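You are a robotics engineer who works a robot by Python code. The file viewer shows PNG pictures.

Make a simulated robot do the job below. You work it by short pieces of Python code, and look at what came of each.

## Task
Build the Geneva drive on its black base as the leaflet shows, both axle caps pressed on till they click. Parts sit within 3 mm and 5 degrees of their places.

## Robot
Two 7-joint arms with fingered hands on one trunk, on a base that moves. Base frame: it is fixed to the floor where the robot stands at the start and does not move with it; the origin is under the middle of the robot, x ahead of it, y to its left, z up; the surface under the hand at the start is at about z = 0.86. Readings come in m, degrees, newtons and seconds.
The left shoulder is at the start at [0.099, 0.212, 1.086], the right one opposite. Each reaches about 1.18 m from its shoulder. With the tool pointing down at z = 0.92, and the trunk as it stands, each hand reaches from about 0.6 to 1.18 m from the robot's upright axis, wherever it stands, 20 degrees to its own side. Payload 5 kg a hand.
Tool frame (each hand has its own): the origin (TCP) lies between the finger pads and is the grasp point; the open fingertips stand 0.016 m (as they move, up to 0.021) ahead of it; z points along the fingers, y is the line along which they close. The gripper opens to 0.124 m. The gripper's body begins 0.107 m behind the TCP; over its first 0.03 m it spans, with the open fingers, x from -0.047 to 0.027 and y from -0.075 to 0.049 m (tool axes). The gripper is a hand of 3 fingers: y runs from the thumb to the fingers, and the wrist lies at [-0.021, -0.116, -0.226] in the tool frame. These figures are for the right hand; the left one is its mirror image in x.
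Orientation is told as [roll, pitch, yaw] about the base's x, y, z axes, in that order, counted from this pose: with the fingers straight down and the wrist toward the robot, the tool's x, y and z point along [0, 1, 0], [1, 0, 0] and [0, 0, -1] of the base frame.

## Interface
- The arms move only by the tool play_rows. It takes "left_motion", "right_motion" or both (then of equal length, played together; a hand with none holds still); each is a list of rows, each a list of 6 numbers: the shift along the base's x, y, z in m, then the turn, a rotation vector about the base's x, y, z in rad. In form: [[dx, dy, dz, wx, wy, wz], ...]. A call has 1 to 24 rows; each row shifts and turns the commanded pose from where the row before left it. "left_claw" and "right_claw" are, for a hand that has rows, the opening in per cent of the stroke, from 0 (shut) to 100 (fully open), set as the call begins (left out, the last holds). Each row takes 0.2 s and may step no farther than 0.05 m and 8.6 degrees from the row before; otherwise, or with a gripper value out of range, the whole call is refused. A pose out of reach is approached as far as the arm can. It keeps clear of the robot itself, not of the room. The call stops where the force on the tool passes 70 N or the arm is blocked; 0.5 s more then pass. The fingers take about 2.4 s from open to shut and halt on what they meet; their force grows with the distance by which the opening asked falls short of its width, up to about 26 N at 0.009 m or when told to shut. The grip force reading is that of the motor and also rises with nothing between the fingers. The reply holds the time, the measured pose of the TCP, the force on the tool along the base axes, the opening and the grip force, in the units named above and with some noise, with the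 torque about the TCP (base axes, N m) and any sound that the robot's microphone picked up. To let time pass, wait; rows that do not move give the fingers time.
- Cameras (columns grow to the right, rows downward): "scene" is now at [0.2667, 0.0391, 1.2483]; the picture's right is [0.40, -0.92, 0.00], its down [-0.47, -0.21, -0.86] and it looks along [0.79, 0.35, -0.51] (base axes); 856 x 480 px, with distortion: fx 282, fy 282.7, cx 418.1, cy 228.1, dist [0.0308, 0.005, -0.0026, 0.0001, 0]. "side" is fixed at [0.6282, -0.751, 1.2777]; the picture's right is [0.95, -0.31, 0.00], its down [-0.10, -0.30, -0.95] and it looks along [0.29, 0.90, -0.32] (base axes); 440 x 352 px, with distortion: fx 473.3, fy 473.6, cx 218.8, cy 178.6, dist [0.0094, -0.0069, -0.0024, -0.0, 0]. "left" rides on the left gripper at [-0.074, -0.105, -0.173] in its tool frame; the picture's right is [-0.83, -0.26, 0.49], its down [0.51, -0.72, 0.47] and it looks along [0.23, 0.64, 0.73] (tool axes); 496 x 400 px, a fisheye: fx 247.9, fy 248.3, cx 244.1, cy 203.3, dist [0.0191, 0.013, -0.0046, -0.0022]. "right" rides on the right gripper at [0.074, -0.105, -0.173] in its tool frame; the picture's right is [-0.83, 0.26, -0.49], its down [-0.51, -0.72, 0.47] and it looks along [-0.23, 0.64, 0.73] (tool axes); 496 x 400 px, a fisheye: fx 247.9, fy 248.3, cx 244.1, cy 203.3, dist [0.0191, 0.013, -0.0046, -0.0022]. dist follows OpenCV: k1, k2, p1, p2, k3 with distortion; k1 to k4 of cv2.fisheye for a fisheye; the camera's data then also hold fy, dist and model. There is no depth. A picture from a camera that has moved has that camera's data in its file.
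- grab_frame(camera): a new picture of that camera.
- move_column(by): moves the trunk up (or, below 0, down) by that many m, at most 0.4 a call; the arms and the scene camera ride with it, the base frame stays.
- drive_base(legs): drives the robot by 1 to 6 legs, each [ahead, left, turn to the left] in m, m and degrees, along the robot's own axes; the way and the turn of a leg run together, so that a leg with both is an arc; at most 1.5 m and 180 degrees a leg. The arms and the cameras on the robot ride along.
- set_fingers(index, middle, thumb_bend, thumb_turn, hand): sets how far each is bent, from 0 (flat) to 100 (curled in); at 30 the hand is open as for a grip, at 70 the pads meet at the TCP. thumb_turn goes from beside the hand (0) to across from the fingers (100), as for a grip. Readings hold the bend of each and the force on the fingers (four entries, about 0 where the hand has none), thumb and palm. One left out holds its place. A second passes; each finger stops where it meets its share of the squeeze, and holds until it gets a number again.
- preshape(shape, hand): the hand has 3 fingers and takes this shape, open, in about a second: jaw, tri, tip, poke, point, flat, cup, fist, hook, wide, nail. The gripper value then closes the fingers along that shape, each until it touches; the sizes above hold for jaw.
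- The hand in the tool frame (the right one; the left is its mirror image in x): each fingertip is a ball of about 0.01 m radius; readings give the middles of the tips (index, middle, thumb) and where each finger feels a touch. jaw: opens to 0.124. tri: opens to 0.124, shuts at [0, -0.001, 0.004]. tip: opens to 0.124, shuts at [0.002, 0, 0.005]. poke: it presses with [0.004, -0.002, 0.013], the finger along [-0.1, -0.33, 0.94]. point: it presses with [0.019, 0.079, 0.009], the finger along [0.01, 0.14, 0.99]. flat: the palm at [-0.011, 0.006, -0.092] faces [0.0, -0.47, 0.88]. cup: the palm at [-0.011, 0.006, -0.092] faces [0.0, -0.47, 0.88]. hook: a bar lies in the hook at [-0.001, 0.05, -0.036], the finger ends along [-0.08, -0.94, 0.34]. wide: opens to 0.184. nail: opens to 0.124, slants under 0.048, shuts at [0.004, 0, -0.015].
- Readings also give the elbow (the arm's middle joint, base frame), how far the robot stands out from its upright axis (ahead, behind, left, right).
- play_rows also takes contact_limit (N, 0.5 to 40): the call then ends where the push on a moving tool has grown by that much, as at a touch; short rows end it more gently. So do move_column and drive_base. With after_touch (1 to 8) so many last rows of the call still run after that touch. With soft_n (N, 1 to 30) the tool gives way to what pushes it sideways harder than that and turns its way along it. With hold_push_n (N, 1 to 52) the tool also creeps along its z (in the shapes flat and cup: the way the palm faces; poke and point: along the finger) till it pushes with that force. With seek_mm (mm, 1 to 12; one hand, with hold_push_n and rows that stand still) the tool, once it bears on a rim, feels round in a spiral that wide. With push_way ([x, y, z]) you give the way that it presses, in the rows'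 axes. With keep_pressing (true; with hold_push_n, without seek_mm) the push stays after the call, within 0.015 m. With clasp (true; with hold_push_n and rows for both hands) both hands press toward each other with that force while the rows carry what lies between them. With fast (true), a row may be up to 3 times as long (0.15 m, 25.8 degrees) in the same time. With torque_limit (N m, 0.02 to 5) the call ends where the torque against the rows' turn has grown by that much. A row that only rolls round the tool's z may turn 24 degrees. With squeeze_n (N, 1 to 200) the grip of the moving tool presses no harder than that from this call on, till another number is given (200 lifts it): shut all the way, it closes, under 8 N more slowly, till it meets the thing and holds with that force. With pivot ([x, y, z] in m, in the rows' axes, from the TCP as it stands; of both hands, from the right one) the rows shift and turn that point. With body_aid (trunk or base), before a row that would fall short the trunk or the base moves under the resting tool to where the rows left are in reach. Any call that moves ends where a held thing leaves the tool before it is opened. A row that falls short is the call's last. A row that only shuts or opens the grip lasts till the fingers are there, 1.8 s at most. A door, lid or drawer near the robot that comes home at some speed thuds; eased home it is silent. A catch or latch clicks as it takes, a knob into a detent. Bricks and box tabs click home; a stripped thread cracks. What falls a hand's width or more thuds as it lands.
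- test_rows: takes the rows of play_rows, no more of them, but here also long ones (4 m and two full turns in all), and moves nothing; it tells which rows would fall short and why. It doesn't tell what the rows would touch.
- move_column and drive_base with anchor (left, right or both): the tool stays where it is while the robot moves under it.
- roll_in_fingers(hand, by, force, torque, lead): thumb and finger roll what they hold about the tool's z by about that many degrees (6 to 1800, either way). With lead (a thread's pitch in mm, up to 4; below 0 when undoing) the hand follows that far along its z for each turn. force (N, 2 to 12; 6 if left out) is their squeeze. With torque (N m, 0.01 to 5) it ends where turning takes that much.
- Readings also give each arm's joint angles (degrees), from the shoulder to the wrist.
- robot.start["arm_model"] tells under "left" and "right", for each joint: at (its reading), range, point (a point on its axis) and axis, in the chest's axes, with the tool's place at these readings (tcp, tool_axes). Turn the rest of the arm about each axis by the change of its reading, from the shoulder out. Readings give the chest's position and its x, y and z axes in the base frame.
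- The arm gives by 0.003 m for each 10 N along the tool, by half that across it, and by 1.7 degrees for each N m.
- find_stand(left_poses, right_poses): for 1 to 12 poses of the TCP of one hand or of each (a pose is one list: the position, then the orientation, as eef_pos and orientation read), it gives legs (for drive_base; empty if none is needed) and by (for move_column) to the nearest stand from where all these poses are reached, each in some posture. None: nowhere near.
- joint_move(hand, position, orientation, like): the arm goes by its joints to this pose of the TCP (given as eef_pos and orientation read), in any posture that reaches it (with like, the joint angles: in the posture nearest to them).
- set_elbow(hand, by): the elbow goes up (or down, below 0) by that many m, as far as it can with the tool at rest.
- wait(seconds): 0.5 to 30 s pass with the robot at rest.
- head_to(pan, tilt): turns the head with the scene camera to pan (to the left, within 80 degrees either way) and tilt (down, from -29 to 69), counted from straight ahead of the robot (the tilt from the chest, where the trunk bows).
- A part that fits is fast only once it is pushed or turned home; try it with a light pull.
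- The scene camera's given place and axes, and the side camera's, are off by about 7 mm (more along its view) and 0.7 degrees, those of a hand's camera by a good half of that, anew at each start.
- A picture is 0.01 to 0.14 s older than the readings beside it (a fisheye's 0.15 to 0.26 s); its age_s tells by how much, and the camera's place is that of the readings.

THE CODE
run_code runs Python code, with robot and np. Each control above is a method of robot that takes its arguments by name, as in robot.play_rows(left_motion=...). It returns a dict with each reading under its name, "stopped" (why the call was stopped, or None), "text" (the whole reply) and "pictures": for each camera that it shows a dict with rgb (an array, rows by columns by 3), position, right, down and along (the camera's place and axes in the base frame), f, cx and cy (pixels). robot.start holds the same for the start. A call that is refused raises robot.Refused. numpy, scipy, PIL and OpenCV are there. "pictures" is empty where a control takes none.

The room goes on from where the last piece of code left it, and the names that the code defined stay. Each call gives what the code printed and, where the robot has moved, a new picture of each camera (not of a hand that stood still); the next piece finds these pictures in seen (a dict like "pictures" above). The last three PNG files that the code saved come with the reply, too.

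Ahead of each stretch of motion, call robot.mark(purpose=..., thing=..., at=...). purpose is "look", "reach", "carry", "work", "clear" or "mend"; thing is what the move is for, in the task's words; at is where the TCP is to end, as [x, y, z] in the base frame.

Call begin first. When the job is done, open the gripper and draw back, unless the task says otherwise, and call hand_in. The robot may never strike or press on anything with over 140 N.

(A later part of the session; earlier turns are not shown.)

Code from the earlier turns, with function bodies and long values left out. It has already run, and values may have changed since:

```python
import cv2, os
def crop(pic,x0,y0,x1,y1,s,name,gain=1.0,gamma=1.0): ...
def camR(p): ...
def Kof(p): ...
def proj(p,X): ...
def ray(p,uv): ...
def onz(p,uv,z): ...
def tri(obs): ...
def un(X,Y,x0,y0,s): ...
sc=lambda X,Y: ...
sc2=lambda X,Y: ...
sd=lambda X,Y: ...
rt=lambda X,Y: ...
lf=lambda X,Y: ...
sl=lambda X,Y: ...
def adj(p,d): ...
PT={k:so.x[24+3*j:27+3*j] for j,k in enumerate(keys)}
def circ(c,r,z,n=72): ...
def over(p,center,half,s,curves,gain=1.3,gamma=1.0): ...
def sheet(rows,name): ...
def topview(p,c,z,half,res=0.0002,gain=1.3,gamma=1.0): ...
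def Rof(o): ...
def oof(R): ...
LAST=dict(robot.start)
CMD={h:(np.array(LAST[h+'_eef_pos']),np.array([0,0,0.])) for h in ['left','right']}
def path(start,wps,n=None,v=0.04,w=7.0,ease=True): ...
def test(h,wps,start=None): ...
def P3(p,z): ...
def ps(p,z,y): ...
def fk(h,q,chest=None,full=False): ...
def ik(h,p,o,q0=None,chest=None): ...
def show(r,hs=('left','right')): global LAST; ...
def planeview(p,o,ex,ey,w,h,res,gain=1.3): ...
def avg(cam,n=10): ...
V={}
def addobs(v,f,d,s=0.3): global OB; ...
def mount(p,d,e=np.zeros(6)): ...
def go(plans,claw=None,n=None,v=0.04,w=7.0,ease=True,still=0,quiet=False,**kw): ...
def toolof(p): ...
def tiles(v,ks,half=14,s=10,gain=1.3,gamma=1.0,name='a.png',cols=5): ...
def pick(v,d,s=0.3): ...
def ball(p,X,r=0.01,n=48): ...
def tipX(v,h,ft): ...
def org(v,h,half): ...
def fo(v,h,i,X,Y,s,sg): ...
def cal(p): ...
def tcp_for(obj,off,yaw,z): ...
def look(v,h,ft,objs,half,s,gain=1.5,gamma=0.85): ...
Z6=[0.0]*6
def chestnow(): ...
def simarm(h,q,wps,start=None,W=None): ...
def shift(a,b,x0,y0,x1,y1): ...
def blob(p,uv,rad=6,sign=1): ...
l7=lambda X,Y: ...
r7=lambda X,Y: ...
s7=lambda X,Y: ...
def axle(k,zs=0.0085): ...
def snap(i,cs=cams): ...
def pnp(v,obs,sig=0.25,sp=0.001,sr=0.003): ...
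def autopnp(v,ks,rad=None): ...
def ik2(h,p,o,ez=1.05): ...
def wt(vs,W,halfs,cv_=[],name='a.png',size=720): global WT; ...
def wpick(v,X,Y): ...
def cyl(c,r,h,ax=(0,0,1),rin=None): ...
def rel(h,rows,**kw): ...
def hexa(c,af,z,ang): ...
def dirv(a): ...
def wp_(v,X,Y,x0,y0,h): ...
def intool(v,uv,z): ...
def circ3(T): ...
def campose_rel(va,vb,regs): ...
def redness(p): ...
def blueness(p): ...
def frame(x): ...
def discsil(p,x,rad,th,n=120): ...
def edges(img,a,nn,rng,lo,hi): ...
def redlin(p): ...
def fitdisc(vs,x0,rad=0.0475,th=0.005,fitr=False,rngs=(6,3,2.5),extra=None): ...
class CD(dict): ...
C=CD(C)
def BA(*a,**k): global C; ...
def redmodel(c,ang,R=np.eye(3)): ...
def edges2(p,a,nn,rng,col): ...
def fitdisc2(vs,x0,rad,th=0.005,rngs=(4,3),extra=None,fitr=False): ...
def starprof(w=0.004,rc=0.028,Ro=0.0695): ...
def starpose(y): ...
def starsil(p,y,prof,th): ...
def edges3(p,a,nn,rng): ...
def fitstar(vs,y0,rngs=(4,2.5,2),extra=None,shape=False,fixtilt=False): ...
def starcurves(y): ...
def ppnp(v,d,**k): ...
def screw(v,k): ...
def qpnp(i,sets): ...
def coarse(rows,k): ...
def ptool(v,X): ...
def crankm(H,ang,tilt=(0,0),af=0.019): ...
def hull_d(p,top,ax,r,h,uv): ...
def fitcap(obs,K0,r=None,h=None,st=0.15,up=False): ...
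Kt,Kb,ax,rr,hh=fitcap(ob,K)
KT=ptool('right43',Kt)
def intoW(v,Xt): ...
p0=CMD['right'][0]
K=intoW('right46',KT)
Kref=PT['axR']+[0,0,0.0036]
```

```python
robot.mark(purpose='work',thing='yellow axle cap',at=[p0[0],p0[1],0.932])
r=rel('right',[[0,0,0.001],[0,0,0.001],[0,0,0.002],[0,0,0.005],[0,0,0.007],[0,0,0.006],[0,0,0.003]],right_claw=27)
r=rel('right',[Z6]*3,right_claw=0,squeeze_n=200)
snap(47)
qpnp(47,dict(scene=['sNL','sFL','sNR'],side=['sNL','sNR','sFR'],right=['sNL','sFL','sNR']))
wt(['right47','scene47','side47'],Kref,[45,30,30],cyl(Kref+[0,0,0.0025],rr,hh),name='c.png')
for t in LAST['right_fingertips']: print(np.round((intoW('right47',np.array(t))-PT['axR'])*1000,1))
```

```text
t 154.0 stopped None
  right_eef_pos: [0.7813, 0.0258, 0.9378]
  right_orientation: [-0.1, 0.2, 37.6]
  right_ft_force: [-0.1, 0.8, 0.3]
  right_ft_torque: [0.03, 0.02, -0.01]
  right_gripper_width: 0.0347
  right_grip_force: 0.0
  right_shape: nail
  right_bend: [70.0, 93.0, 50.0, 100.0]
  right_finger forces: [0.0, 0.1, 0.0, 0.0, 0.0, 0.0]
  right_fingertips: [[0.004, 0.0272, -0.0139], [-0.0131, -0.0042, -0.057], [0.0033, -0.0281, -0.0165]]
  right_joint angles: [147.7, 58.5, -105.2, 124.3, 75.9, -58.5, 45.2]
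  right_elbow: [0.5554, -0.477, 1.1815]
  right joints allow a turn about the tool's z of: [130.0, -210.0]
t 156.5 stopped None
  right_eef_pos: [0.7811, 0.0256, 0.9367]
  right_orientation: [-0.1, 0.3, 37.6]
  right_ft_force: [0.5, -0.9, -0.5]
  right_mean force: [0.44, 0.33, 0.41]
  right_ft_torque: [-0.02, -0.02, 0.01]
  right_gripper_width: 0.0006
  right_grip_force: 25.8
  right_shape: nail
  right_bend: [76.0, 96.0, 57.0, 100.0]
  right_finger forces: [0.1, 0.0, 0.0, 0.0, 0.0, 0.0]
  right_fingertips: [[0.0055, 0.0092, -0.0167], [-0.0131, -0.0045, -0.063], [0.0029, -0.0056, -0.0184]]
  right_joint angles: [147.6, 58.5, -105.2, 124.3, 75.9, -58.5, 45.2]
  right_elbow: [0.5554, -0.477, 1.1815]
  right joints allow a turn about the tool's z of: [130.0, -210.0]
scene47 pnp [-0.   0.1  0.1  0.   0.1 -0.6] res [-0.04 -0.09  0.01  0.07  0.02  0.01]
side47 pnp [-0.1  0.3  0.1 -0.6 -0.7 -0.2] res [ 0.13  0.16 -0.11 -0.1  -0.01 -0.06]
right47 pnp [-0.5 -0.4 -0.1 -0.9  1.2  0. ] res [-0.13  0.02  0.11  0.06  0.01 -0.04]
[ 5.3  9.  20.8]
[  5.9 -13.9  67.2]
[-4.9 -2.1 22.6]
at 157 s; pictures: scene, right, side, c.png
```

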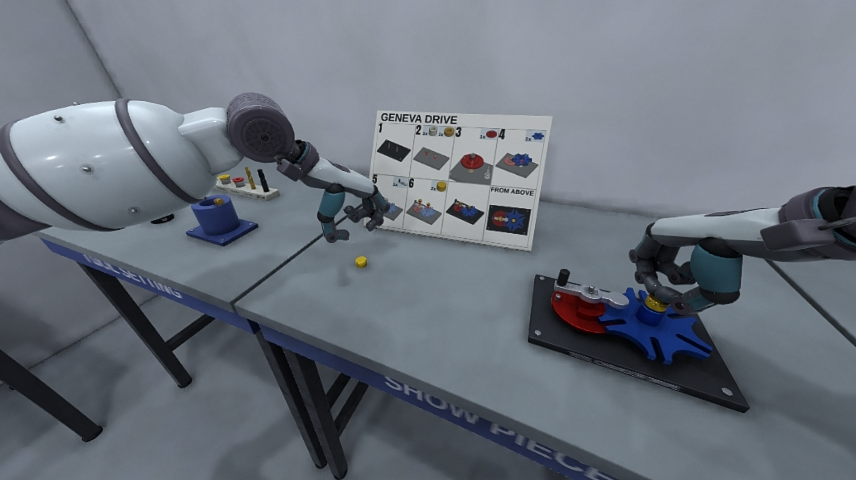

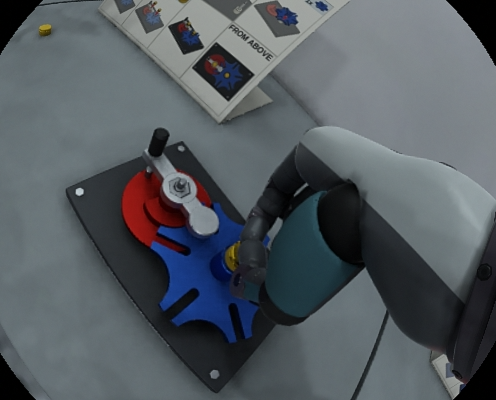

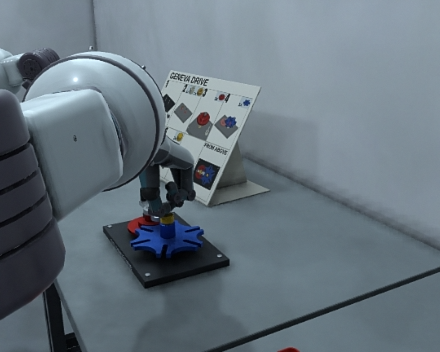

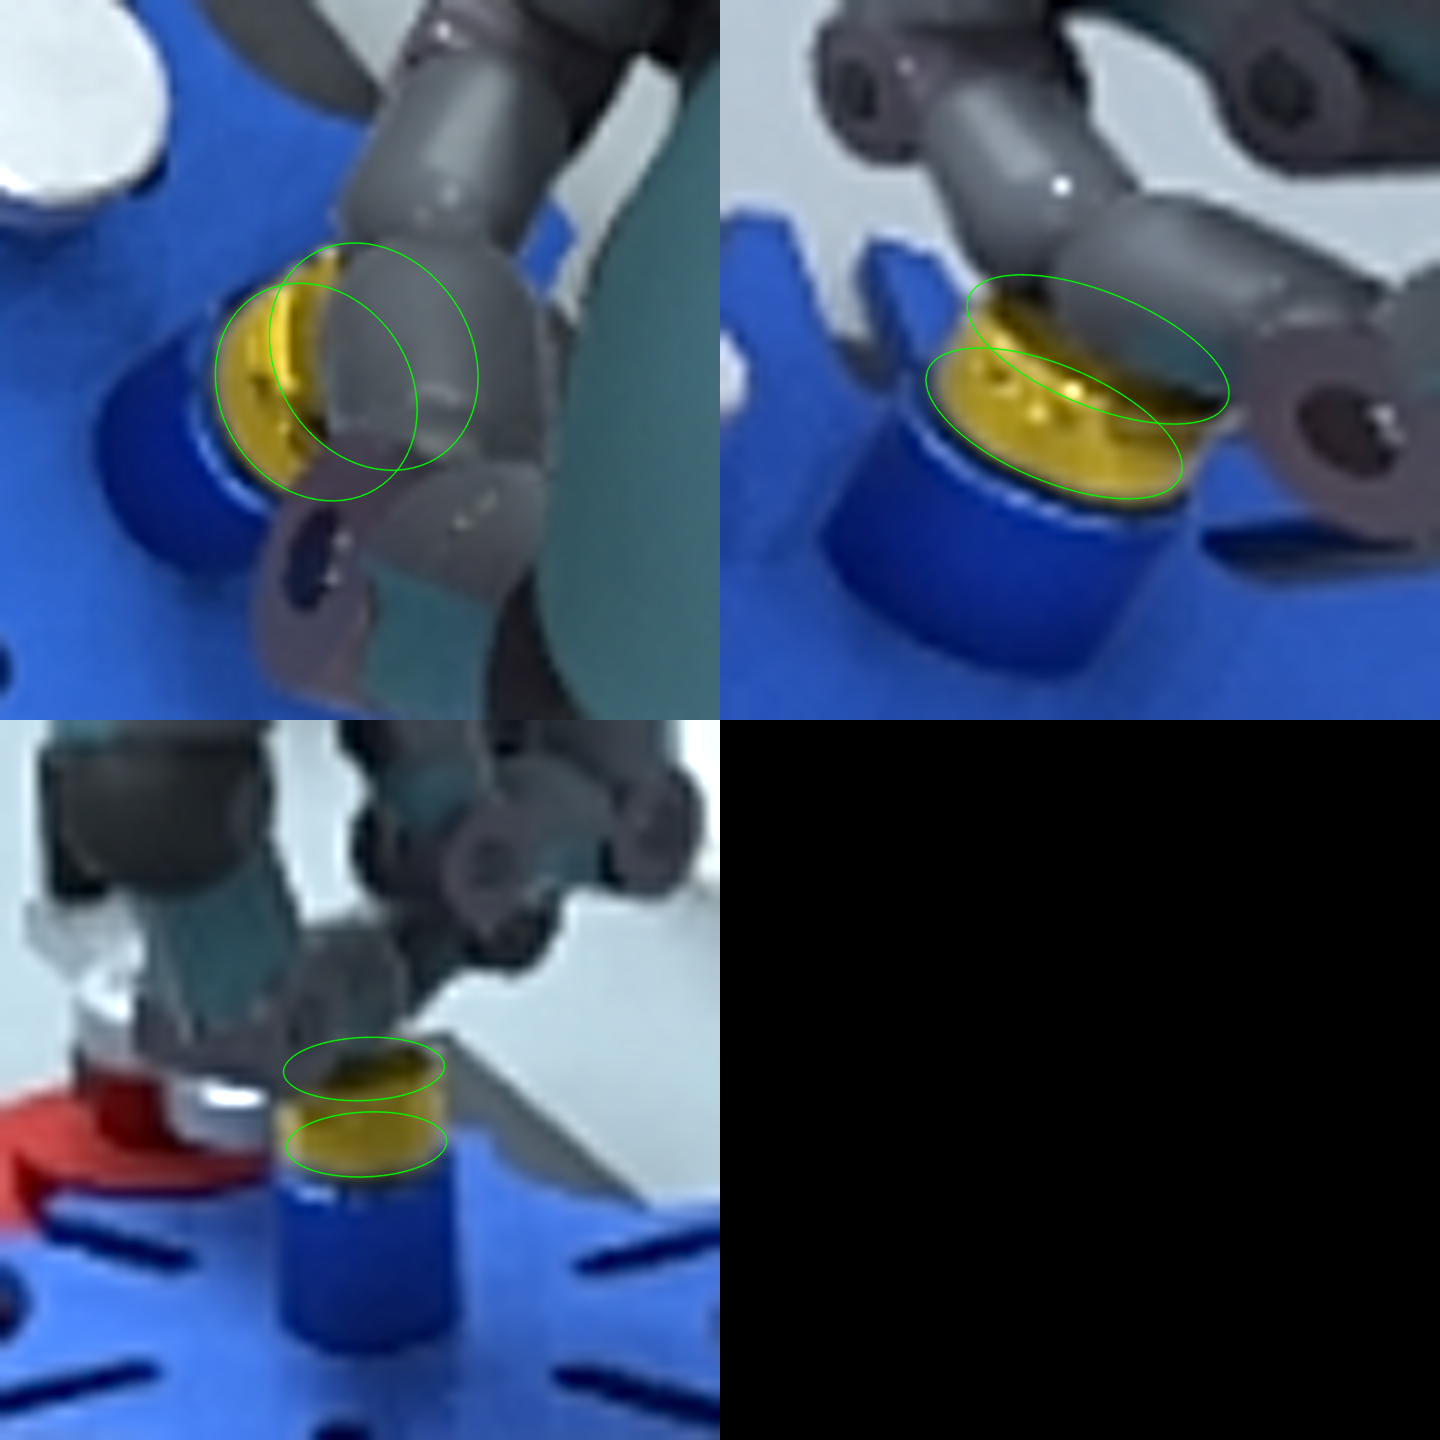

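```python
r=rel('right',[[0,-0.0028,-0.001]]+[Z6]*9,hold_push_n=25)
snap(48)
qpnp(48,dict(scene=['sNL','sFL','sNR'],side=['sNL','sNR','sFR'],right=['sNL','sFL','sNR']))
wt(['right48','scene48','side48'],Kref,[45,30,30],cyl(Kref+[0,0,0.0025],rr,hh),name='c.png')
for t in LAST['right_fingertips']: print(np.round((intoW('right48',np.array(t))-PT['axR'])*1000,1))
```

```text
t 158.7 stopped None
  right_eef_pos: [0.7826, 0.0246, 0.9328]
  right_orientation: [0.1, -0.4, 37.5]
  right_ft_force: [0.8, 4.5, 23.7]
  right_mean force: [1.61, 3.23, 21.95]
  right_ft_torque: [0.11, 0.04, -0.02]
  right_gripper_width: 0.0005
  right_grip_force: 26.2
  right_shape: nail
  right_bend: [76.0, 100.0, 57.0, 100.0]
  right_finger forces: [0.0, 0.0, 0.0, 0.1, 0.0, 0.0]
  right_fingertips: [[0.0069, 0.009, -0.0173], [-0.0128, -0.0024, -0.0714], [0.0027, -0.0053, -0.0183]]
  right_joint angles: [146.6, 59.0, -104.9, 124.4, 74.8, -57.8, 45.3]
  right_elbow: [0.5529, -0.4773, 1.1773]
  right joints allow a turn about the tool's z of: [130.0, -210.0]
  heard: snap
scene48 pnp [ 0.1 -0.1  0.   0.   0.2 -0.3] res [ 0.06 -0.07 -0.06  0.05 -0.    0.02]
side48 pnp [-0.1  0.3  0.1 -0.6 -0.7 -0.2] res [ 0.11  0.16 -0.11 -0.1   0.   -0.05]
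right48 pnp [ 0.3  0.   0.   0.9 -0.8 -2.4] res [-0.09 -0.    0.18  0.04 -0.05 -0.04]
[ 4.9  8.8 17.6]
[  7.7 -14.   71.6]
[-3.9 -3.2 18.5]
at 159 s; pictures: scene, right, side, c.png
```

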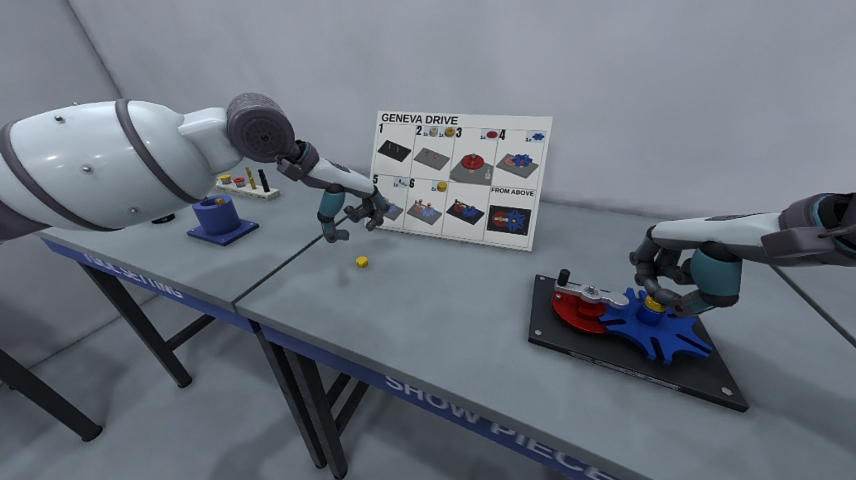

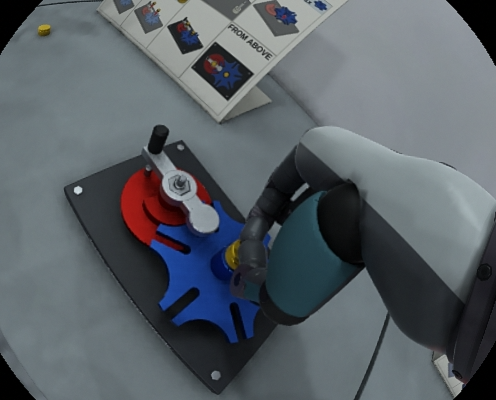

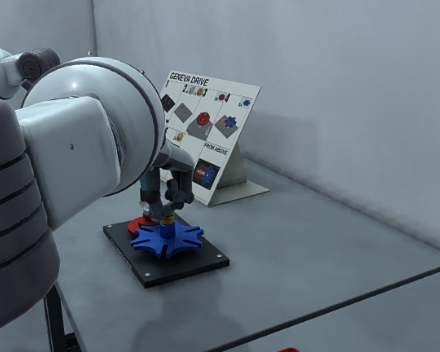

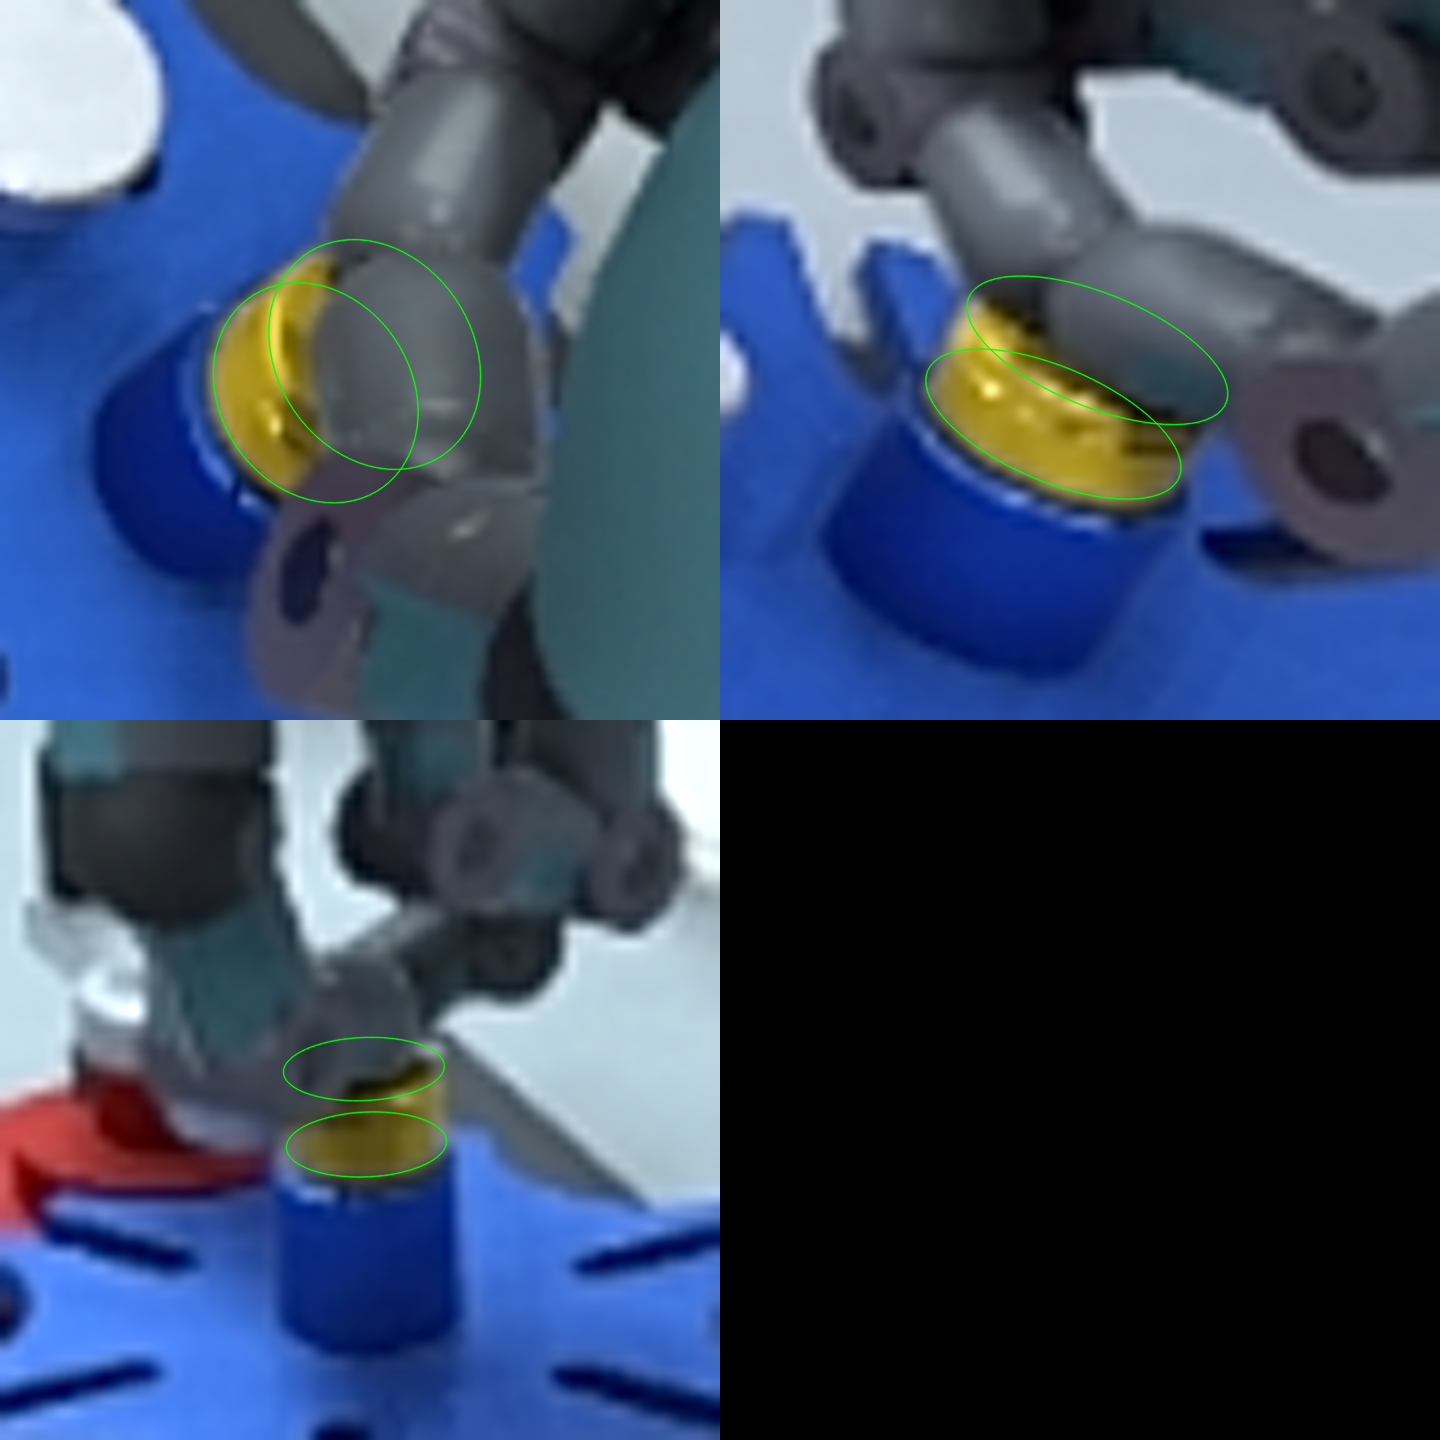

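```python
robot.mark(purpose='work',thing='yellow axle cap',at=[p0[0],p0[1],0.922])
r=rel('right',[[0,0,0.007],[0,0,0.005],[0,0,0.001]],right_claw=27)
P=np.array(r['right_eef_pos']); dz=0.9225-P[2]; print(dz)
r=rel('right',[[0,0,dz*f] for f in (0.2,0.3,0.3,0.2)]+[Z6],contact_limit=4)
snap(49)
qpnp(49,dict(scene=['sNL','sFL','sNR'],side=['sNL','sNR','sFR'],right=['sNL','sFL','sNR']))
wt(['right49','scene49','side49'],Kref,[45,30,30],cyl(Kref+[0,0,0.0012],rr,hh),name='c.png')
for t in LAST['right_fingertips']: print(np.round((intoW('right49',np.array(t))-PT['axR'])*1000,1))
```

```text
t 159.8 stopped None
  right_eef_pos: [0.7819, 0.0229, 0.9345]
  right_orientation: [0.2, 0.2, 37.6]
  right_ft_force: [0.6, 0.1, 0.1]
  right_ft_torque: [-0.02, -0.02, -0.03]
  right_gripper_width: 0.0356
  right_grip_force: 0.0
  right_shape: nail
  right_bend: [70.0, 93.0, 50.0, 100.0]
  right_finger forces: [0.0, 0.1, 0.0, 0.0, 0.0, 0.1]
  right_fingertips: [[0.0036, 0.0285, -0.0148], [-0.0133, -0.0053, -0.0564], [0.0033, -0.0279, -0.0157]]
  right_joint angles: [146.6, 59.1, -104.5, 124.5, 75.5, -58.5, 45.0]
  right_elbow: [0.5532, -0.4804, 1.1752]
  right joints allow a turn about the tool's z of: [130.0, -210.0]
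-0.01200000000000001
t 161.0 stopped None
  right_eef_pos: [0.7828, 0.0211, 0.9217]
  right_orientation: [0.2, 0.2, 37.6]
  right_ft_force: [0.3, -1.5, -0.5]
  right_ft_torque: [0.04, 0.0, 0.0]
  right_gripper_width: 0.0356
  right_grip_force: 0.1
  right_shape: nail
  right_bend: [70.0, 93.0, 50.0, 100.0]
  right_finger forces: [0.0, 0.1, 0.0, 0.1, 0.0, 0.0]
  right_fingertips: [[0.0027, 0.0271, -0.0135], [-0.0133, -0.0053, -0.0564], [0.0033, -0.0279, -0.0157]]
  right_joint angles: [145.4, 59.2, -104.7, 124.7, 74.0, -57.9, 45.5]
  right_elbow: [0.5558, -0.4823, 1.174]
  right joints allow a turn about the tool's z of: [130.0, -210.0]
scene49 pnp [ 0.   0.1  0.1  0.2  0.1 -0.6] res [-0.05 -0.1   0.01  0.08  0.02  0.01]
side49 pnp [-0.1  0.3  0.1 -0.6 -0.7 -0.2] res [ 0.11  0.15 -0.11 -0.1   0.   -0.05]
right49 pnp [-0.3  0.5  1.1  1.8  0.3  0.2] res [-0.21 -0.08  0.16  0.08  0.05 -0.04]
[21.4 14.2  2.9]
[  5.6 -18.4  45.7]
[-22.6 -18.9   5.2]
at 161 s; pictures: scene, right, side, c.png
```

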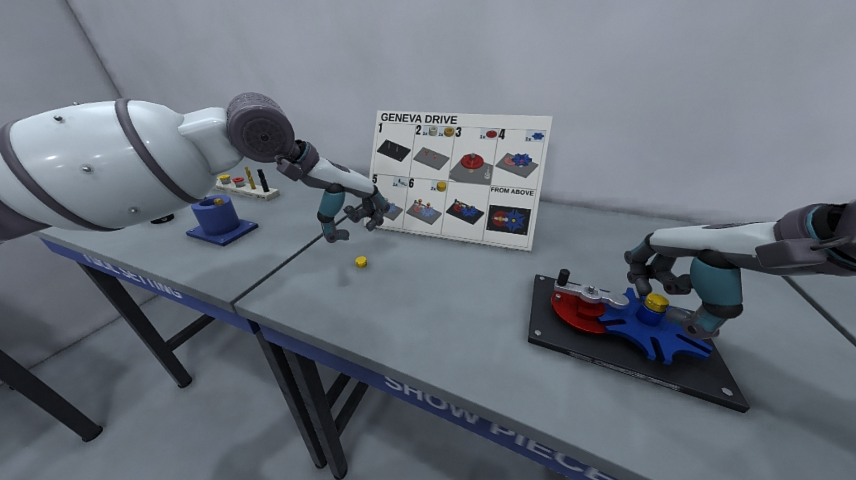

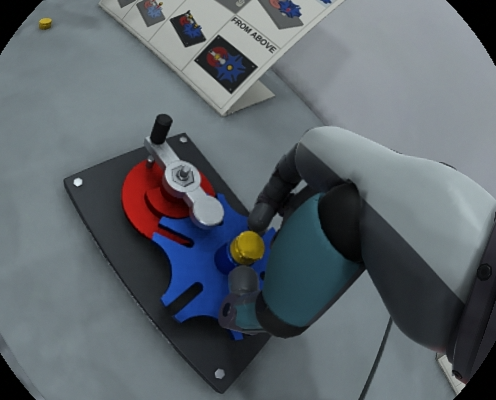

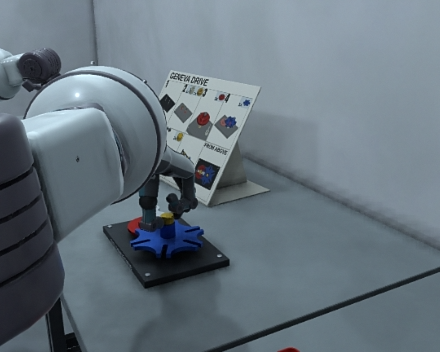

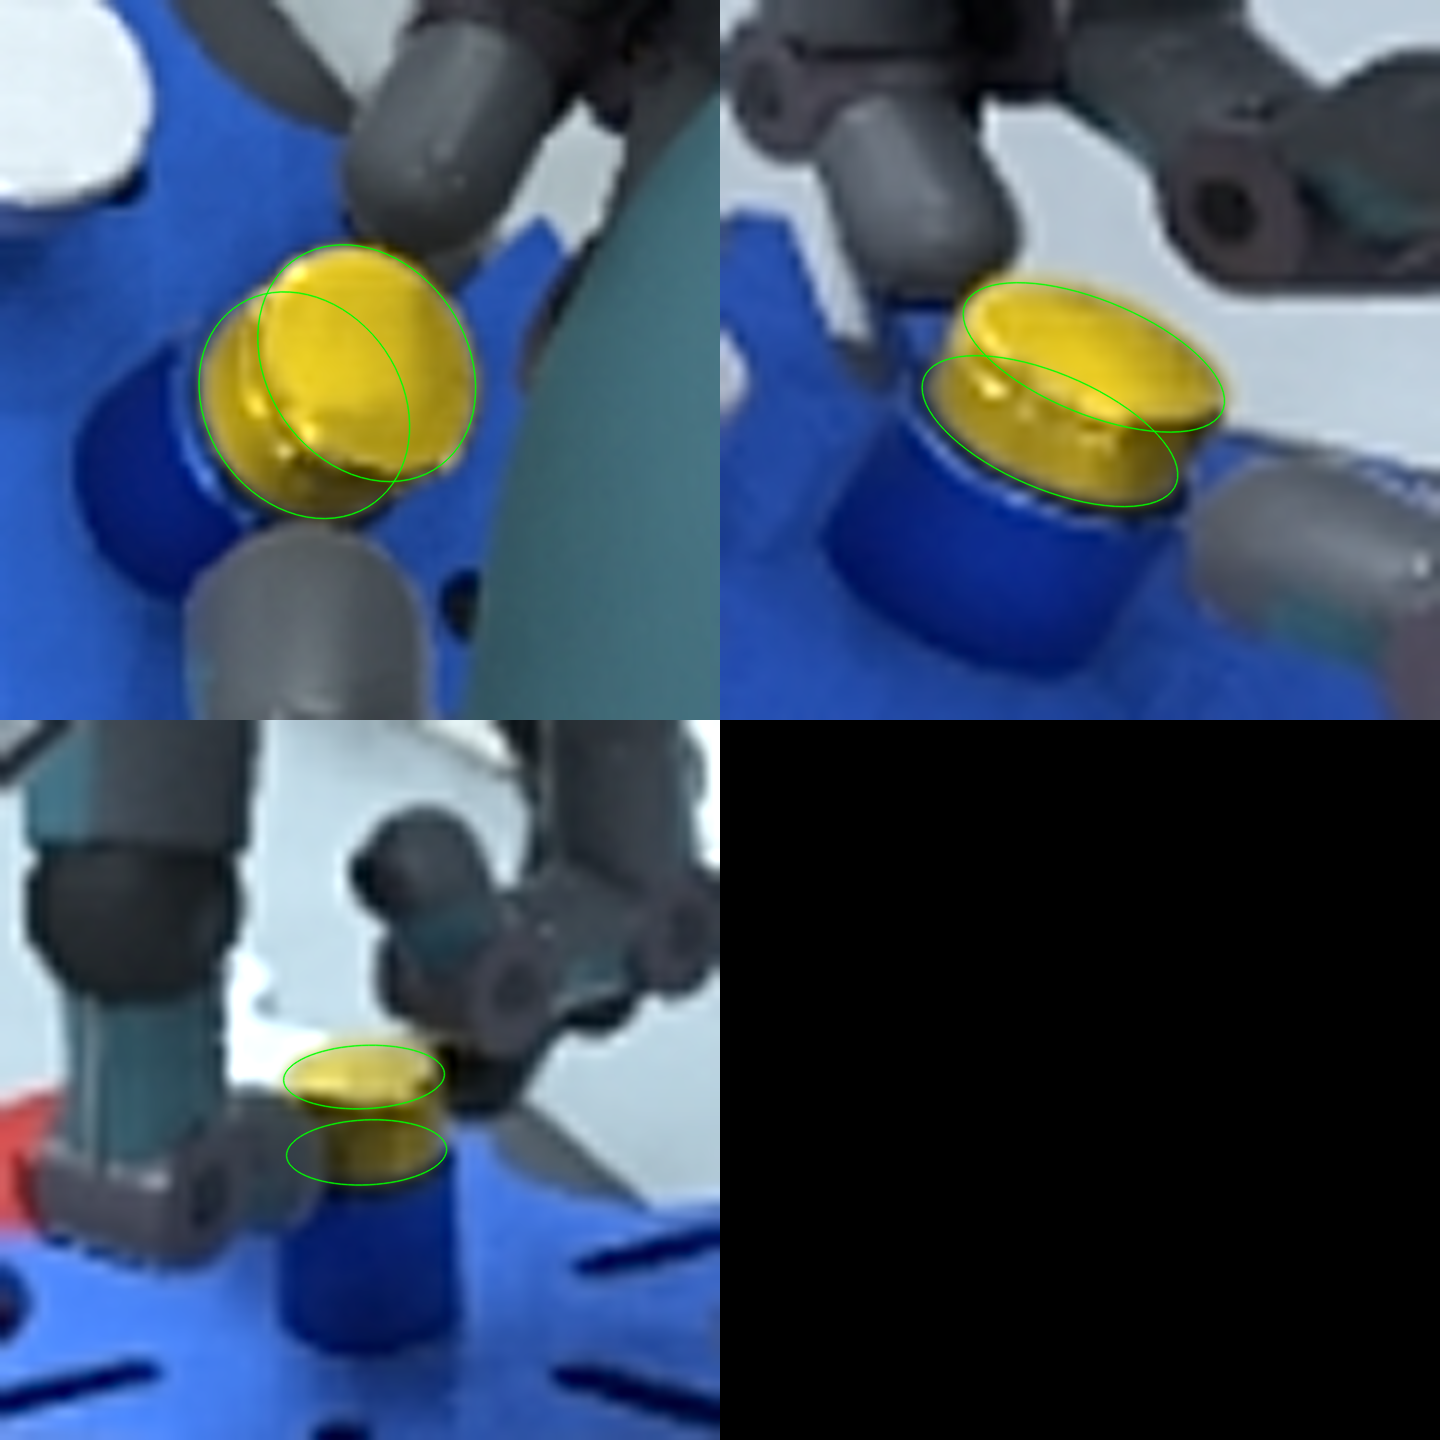

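```python
r=rel('right',[[0.0005,0.002,-0.001]]+[Z6]*4,right_claw=0,squeeze_n=9)
z0=r['right_eef_pos'][2]
r=rel('right',[[0,0,0.001]]*7+[Z6]*2,contact_limit=3)
print('rise',r['right_eef_pos'][2]-z0)
snap(50)
qpnp(50,dict(scene=['sNL','sFL','sNR'],side=['sNL','sNR','sFR'],right=['sNL','sFL','sNR']))
wt(['right50','scene50','side50'],Kref,[45,30,30],cyl(Kref+[0,0,0.0012],rr,hh),name='c.png')
```

```text
t 162.5 stopped None
  right_eef_pos: [0.7829, 0.0236, 0.9207]
  right_orientation: [0.2, 0.2, 37.6]
  right_ft_force: [2.9, 2.0, 0.2]
  right_mean force: [1.11, 0.6, 0.14]
  right_ft_torque: [-0.03, 0.03, -0.02]
  right_gripper_width: 0.0186
  right_grip_force: 8.9
  right_shape: nail
  right_bend: [73.0, 95.0, 50.0, 100.0]
  right_finger forces: [9.1, 0.0, 0.1, 0.0, 5.1, 0.0]
  right_fingertips: [[0.0052, 0.0168, -0.0142], [-0.0133, -0.0049, -0.0613], [0.0032, -0.0224, -0.0171]]
  right_touch: [[0.004, 0.011, -0.0122], -, [0.0039, -0.0129, -0.0165]]
  right_joint angles: [145.3, 59.0, -104.7, 124.6, 73.8, -57.9, 45.7]
  right_elbow: [0.5555, -0.4783, 1.1692]
  right joints allow a turn about the tool's z of: [130.0, -210.0]
t 163.9 stopped stopped in row 5 (right hand): the force on the tool changed by as much as was asked; the commanded pose now lies on the row's line, as far along as the tool got
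  right_eef_pos: [0.7829, 0.0235, 0.9207]
  right_orientation: [0.2, 0.3, 37.6]
  right_ft_force: [2.4, 1.3, 0.5]
  right_ft_torque: [-0.01, 0.04, -0.01]
  right_gripper_width: 0.0177
  right_grip_force: 8.7
  right_shape: nail
  right_bend: [73.0, 100.0, 50.0, 100.0]
  right_finger forces: [9.9, 0.0, 0.1, 0.1, 6.3, 0.0]
  right_fingertips: [[0.005, 0.0182, -0.0151], [-0.0132, -0.0027, -0.071], [0.0028, -0.0206, -0.0177]]
  right_touch: [[0.004, 0.0108, -0.0146], -, [0.0035, -0.0128, -0.0172]]
  right_joint angles: [145.2, 59.0, -104.6, 124.6, 73.8, -58.0, 45.7]
  right_elbow: [0.5555, -0.4783, 1.1692]
  right joints allow a turn about the tool's z of: [130.0, -210.0]
  stopped in row 5 (right hand): the force on the tool changed by as much as was asked; the commanded pose now lies on the row's line, as far along as the tool got
rise 0.0
scene50 pnp [-0.1  0.1  0.2  0.3  0.1 -0.6] res [-0.03 -0.08 -0.01  0.04  0.02  0.03]
side50 pnp [-0.1  0.3  0.1 -0.6 -0.7 -0.2] res [ 0.1   0.15 -0.09 -0.1  -0.   -0.05]
right50 pnp [ 0.1 -0.3 -0.3 -0.5  0.3 -1.6] res [-0.09 -0.02  0.12  0.1  -0.01 -0.04]
at 164 s; pictures: scene, right, side, c.png
```

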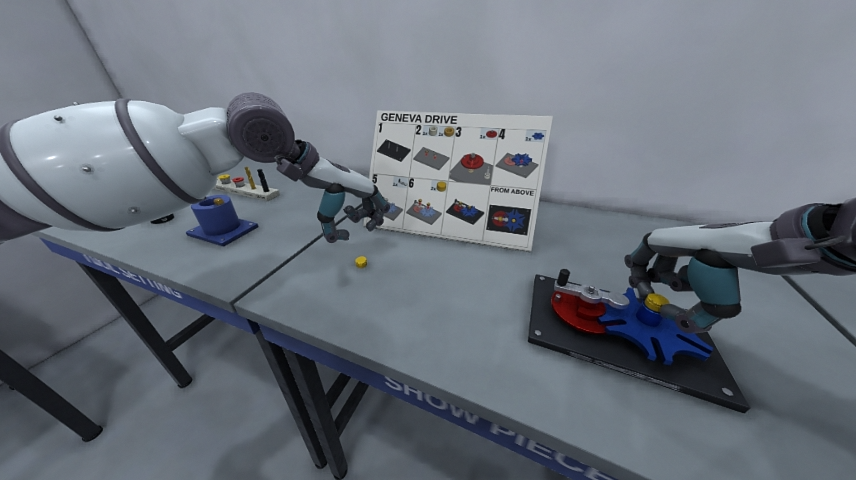

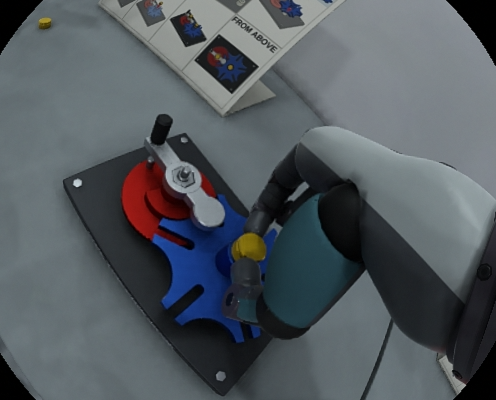

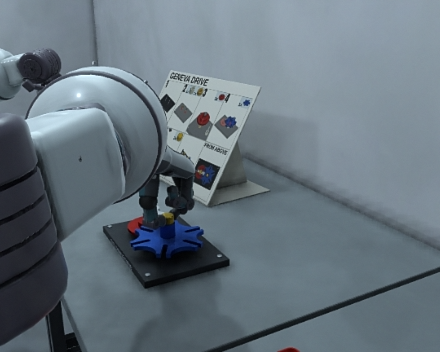

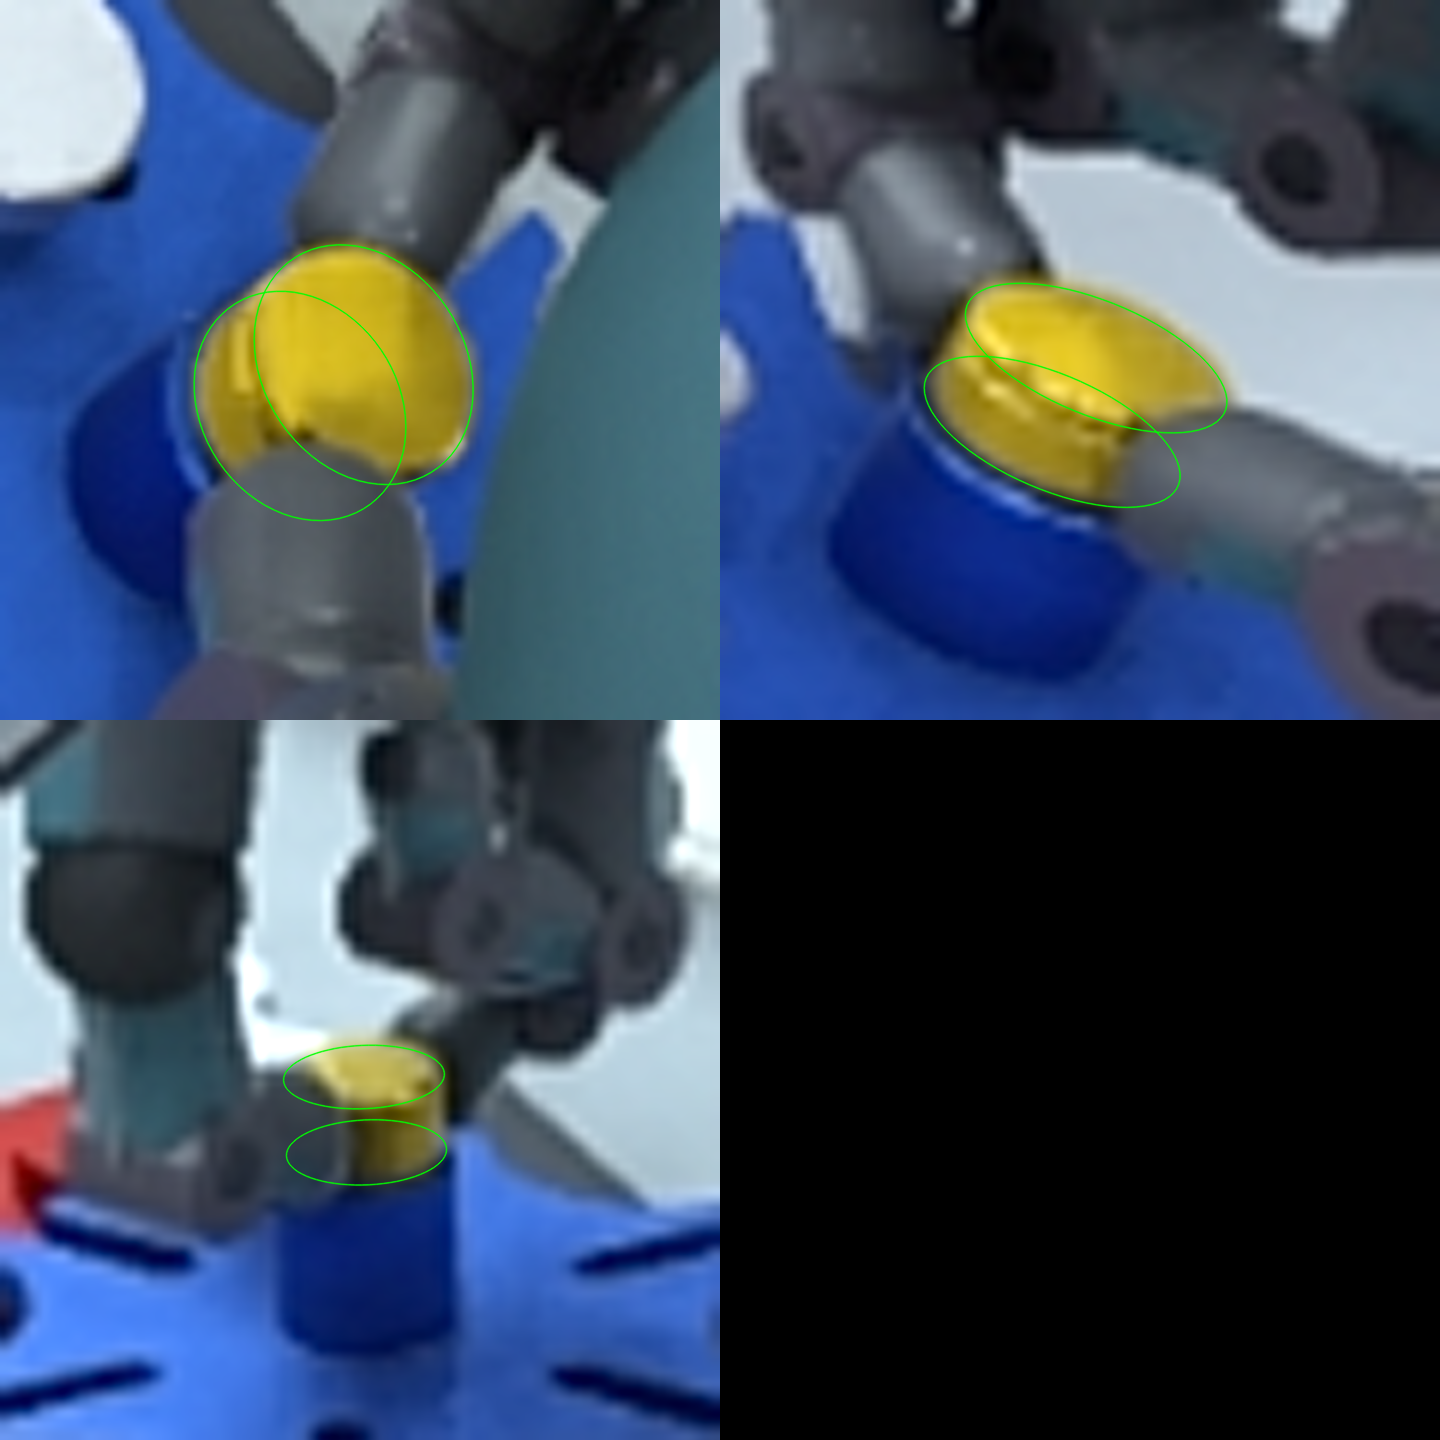

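```python
Pl,Rl=toolof(V['left50']); print(Pl,CMD['left'])
wt(['left50','scene50'],PT['cap2'],[45,30],cyl(PT['cap2'],0.012,0.0128),name='a.png')
cv2.imwrite('b.png',cv2.cvtColor(crop(V['left50']['rgb'],0,0,496,400,2,None,1.3,1.0),cv2.COLOR_RGB2BGR))
pr=CMD['right'][0]
wr=[(pr+[0,0,0.04],[0,0,38]),((0.74,-0.07,1.02),[0,0,34]),((0.67,-0.18,1.04),[0,0,28])]
test('right',wr)
for o_ in simarm('right',LAST['right_joint angles'],wr): print(o_)
TL2=tcp_for(PT['axL'],(-0.0035,-0.002),-18,0.934)
pl=CMD['left'][0]
wl=[(P3(pl,0.856),[0,0,-18]),(P3(pl,0.93),[0,0,-18]),((0.72,0.3,0.99),[0,0,-18]),(P3(TL2,0.98),[0,0,-18]),(TL2,[0,0,-18])]
test('left',wl)
for o_ in simarm('left',LAST['left_joint angles'],wl): print(o_)
```

```text
[0.6753 0.524  0.9317] (array([0.6717, 0.5215, 0.93  ]), array([  0.,   0., -18.]))
right every row is in reach
right fingertips at the last pose, as now bent (base frame): [[0.684, -0.167, 1.056], [0.674, -0.192, 1.112], [0.65, -0.186, 1.058]]
(array([ 146.,   59., -101.,  124.,   78.,  -61.,   43.]), array([ 0.5538, -0.481 ,  1.1778]), 0.0)
(array([151.,  72., -95., 129.,  86., -69.,  38.]), array([ 0.4732, -0.5477,  1.1636]), 0.0)
(array([156.,  88., -92., 136.,  91., -77.,  33.]), array([ 0.3568, -0.6054,  1.1126]), 0.0)
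left every row is in reach
left fingertips at the last pose, as now bent (base frame): [[0.798, 0.096, 0.949], [0.772, 0.122, 0.991], [0.742, 0.114, 0.951]]
(array([102.,  80., -65., 120.,  81., -57.,  11.]), array([0.1603, 0.7488, 1.0571]), 0.0)
(array([108.,  80., -61., 119.,  86., -65.,  11.]), array([0.1692, 0.749 , 1.0678]), 0.0)
(array([119.,  55., -64., 124.,  75., -80.,  39.]), array([0.3701, 0.6921, 1.0647]), 0.0)
(array([136.,  33., -86., 117.,  70., -74.,  59.]), array([0.5065, 0.5746, 1.1603]), 0.0)
(array([132.,  33., -88., 118.,  66., -73.,  60.]), array([0.5086, 0.5772, 1.1345]), 0.0)
at 164 s; pictures: scene, side, a.png, b.png
```

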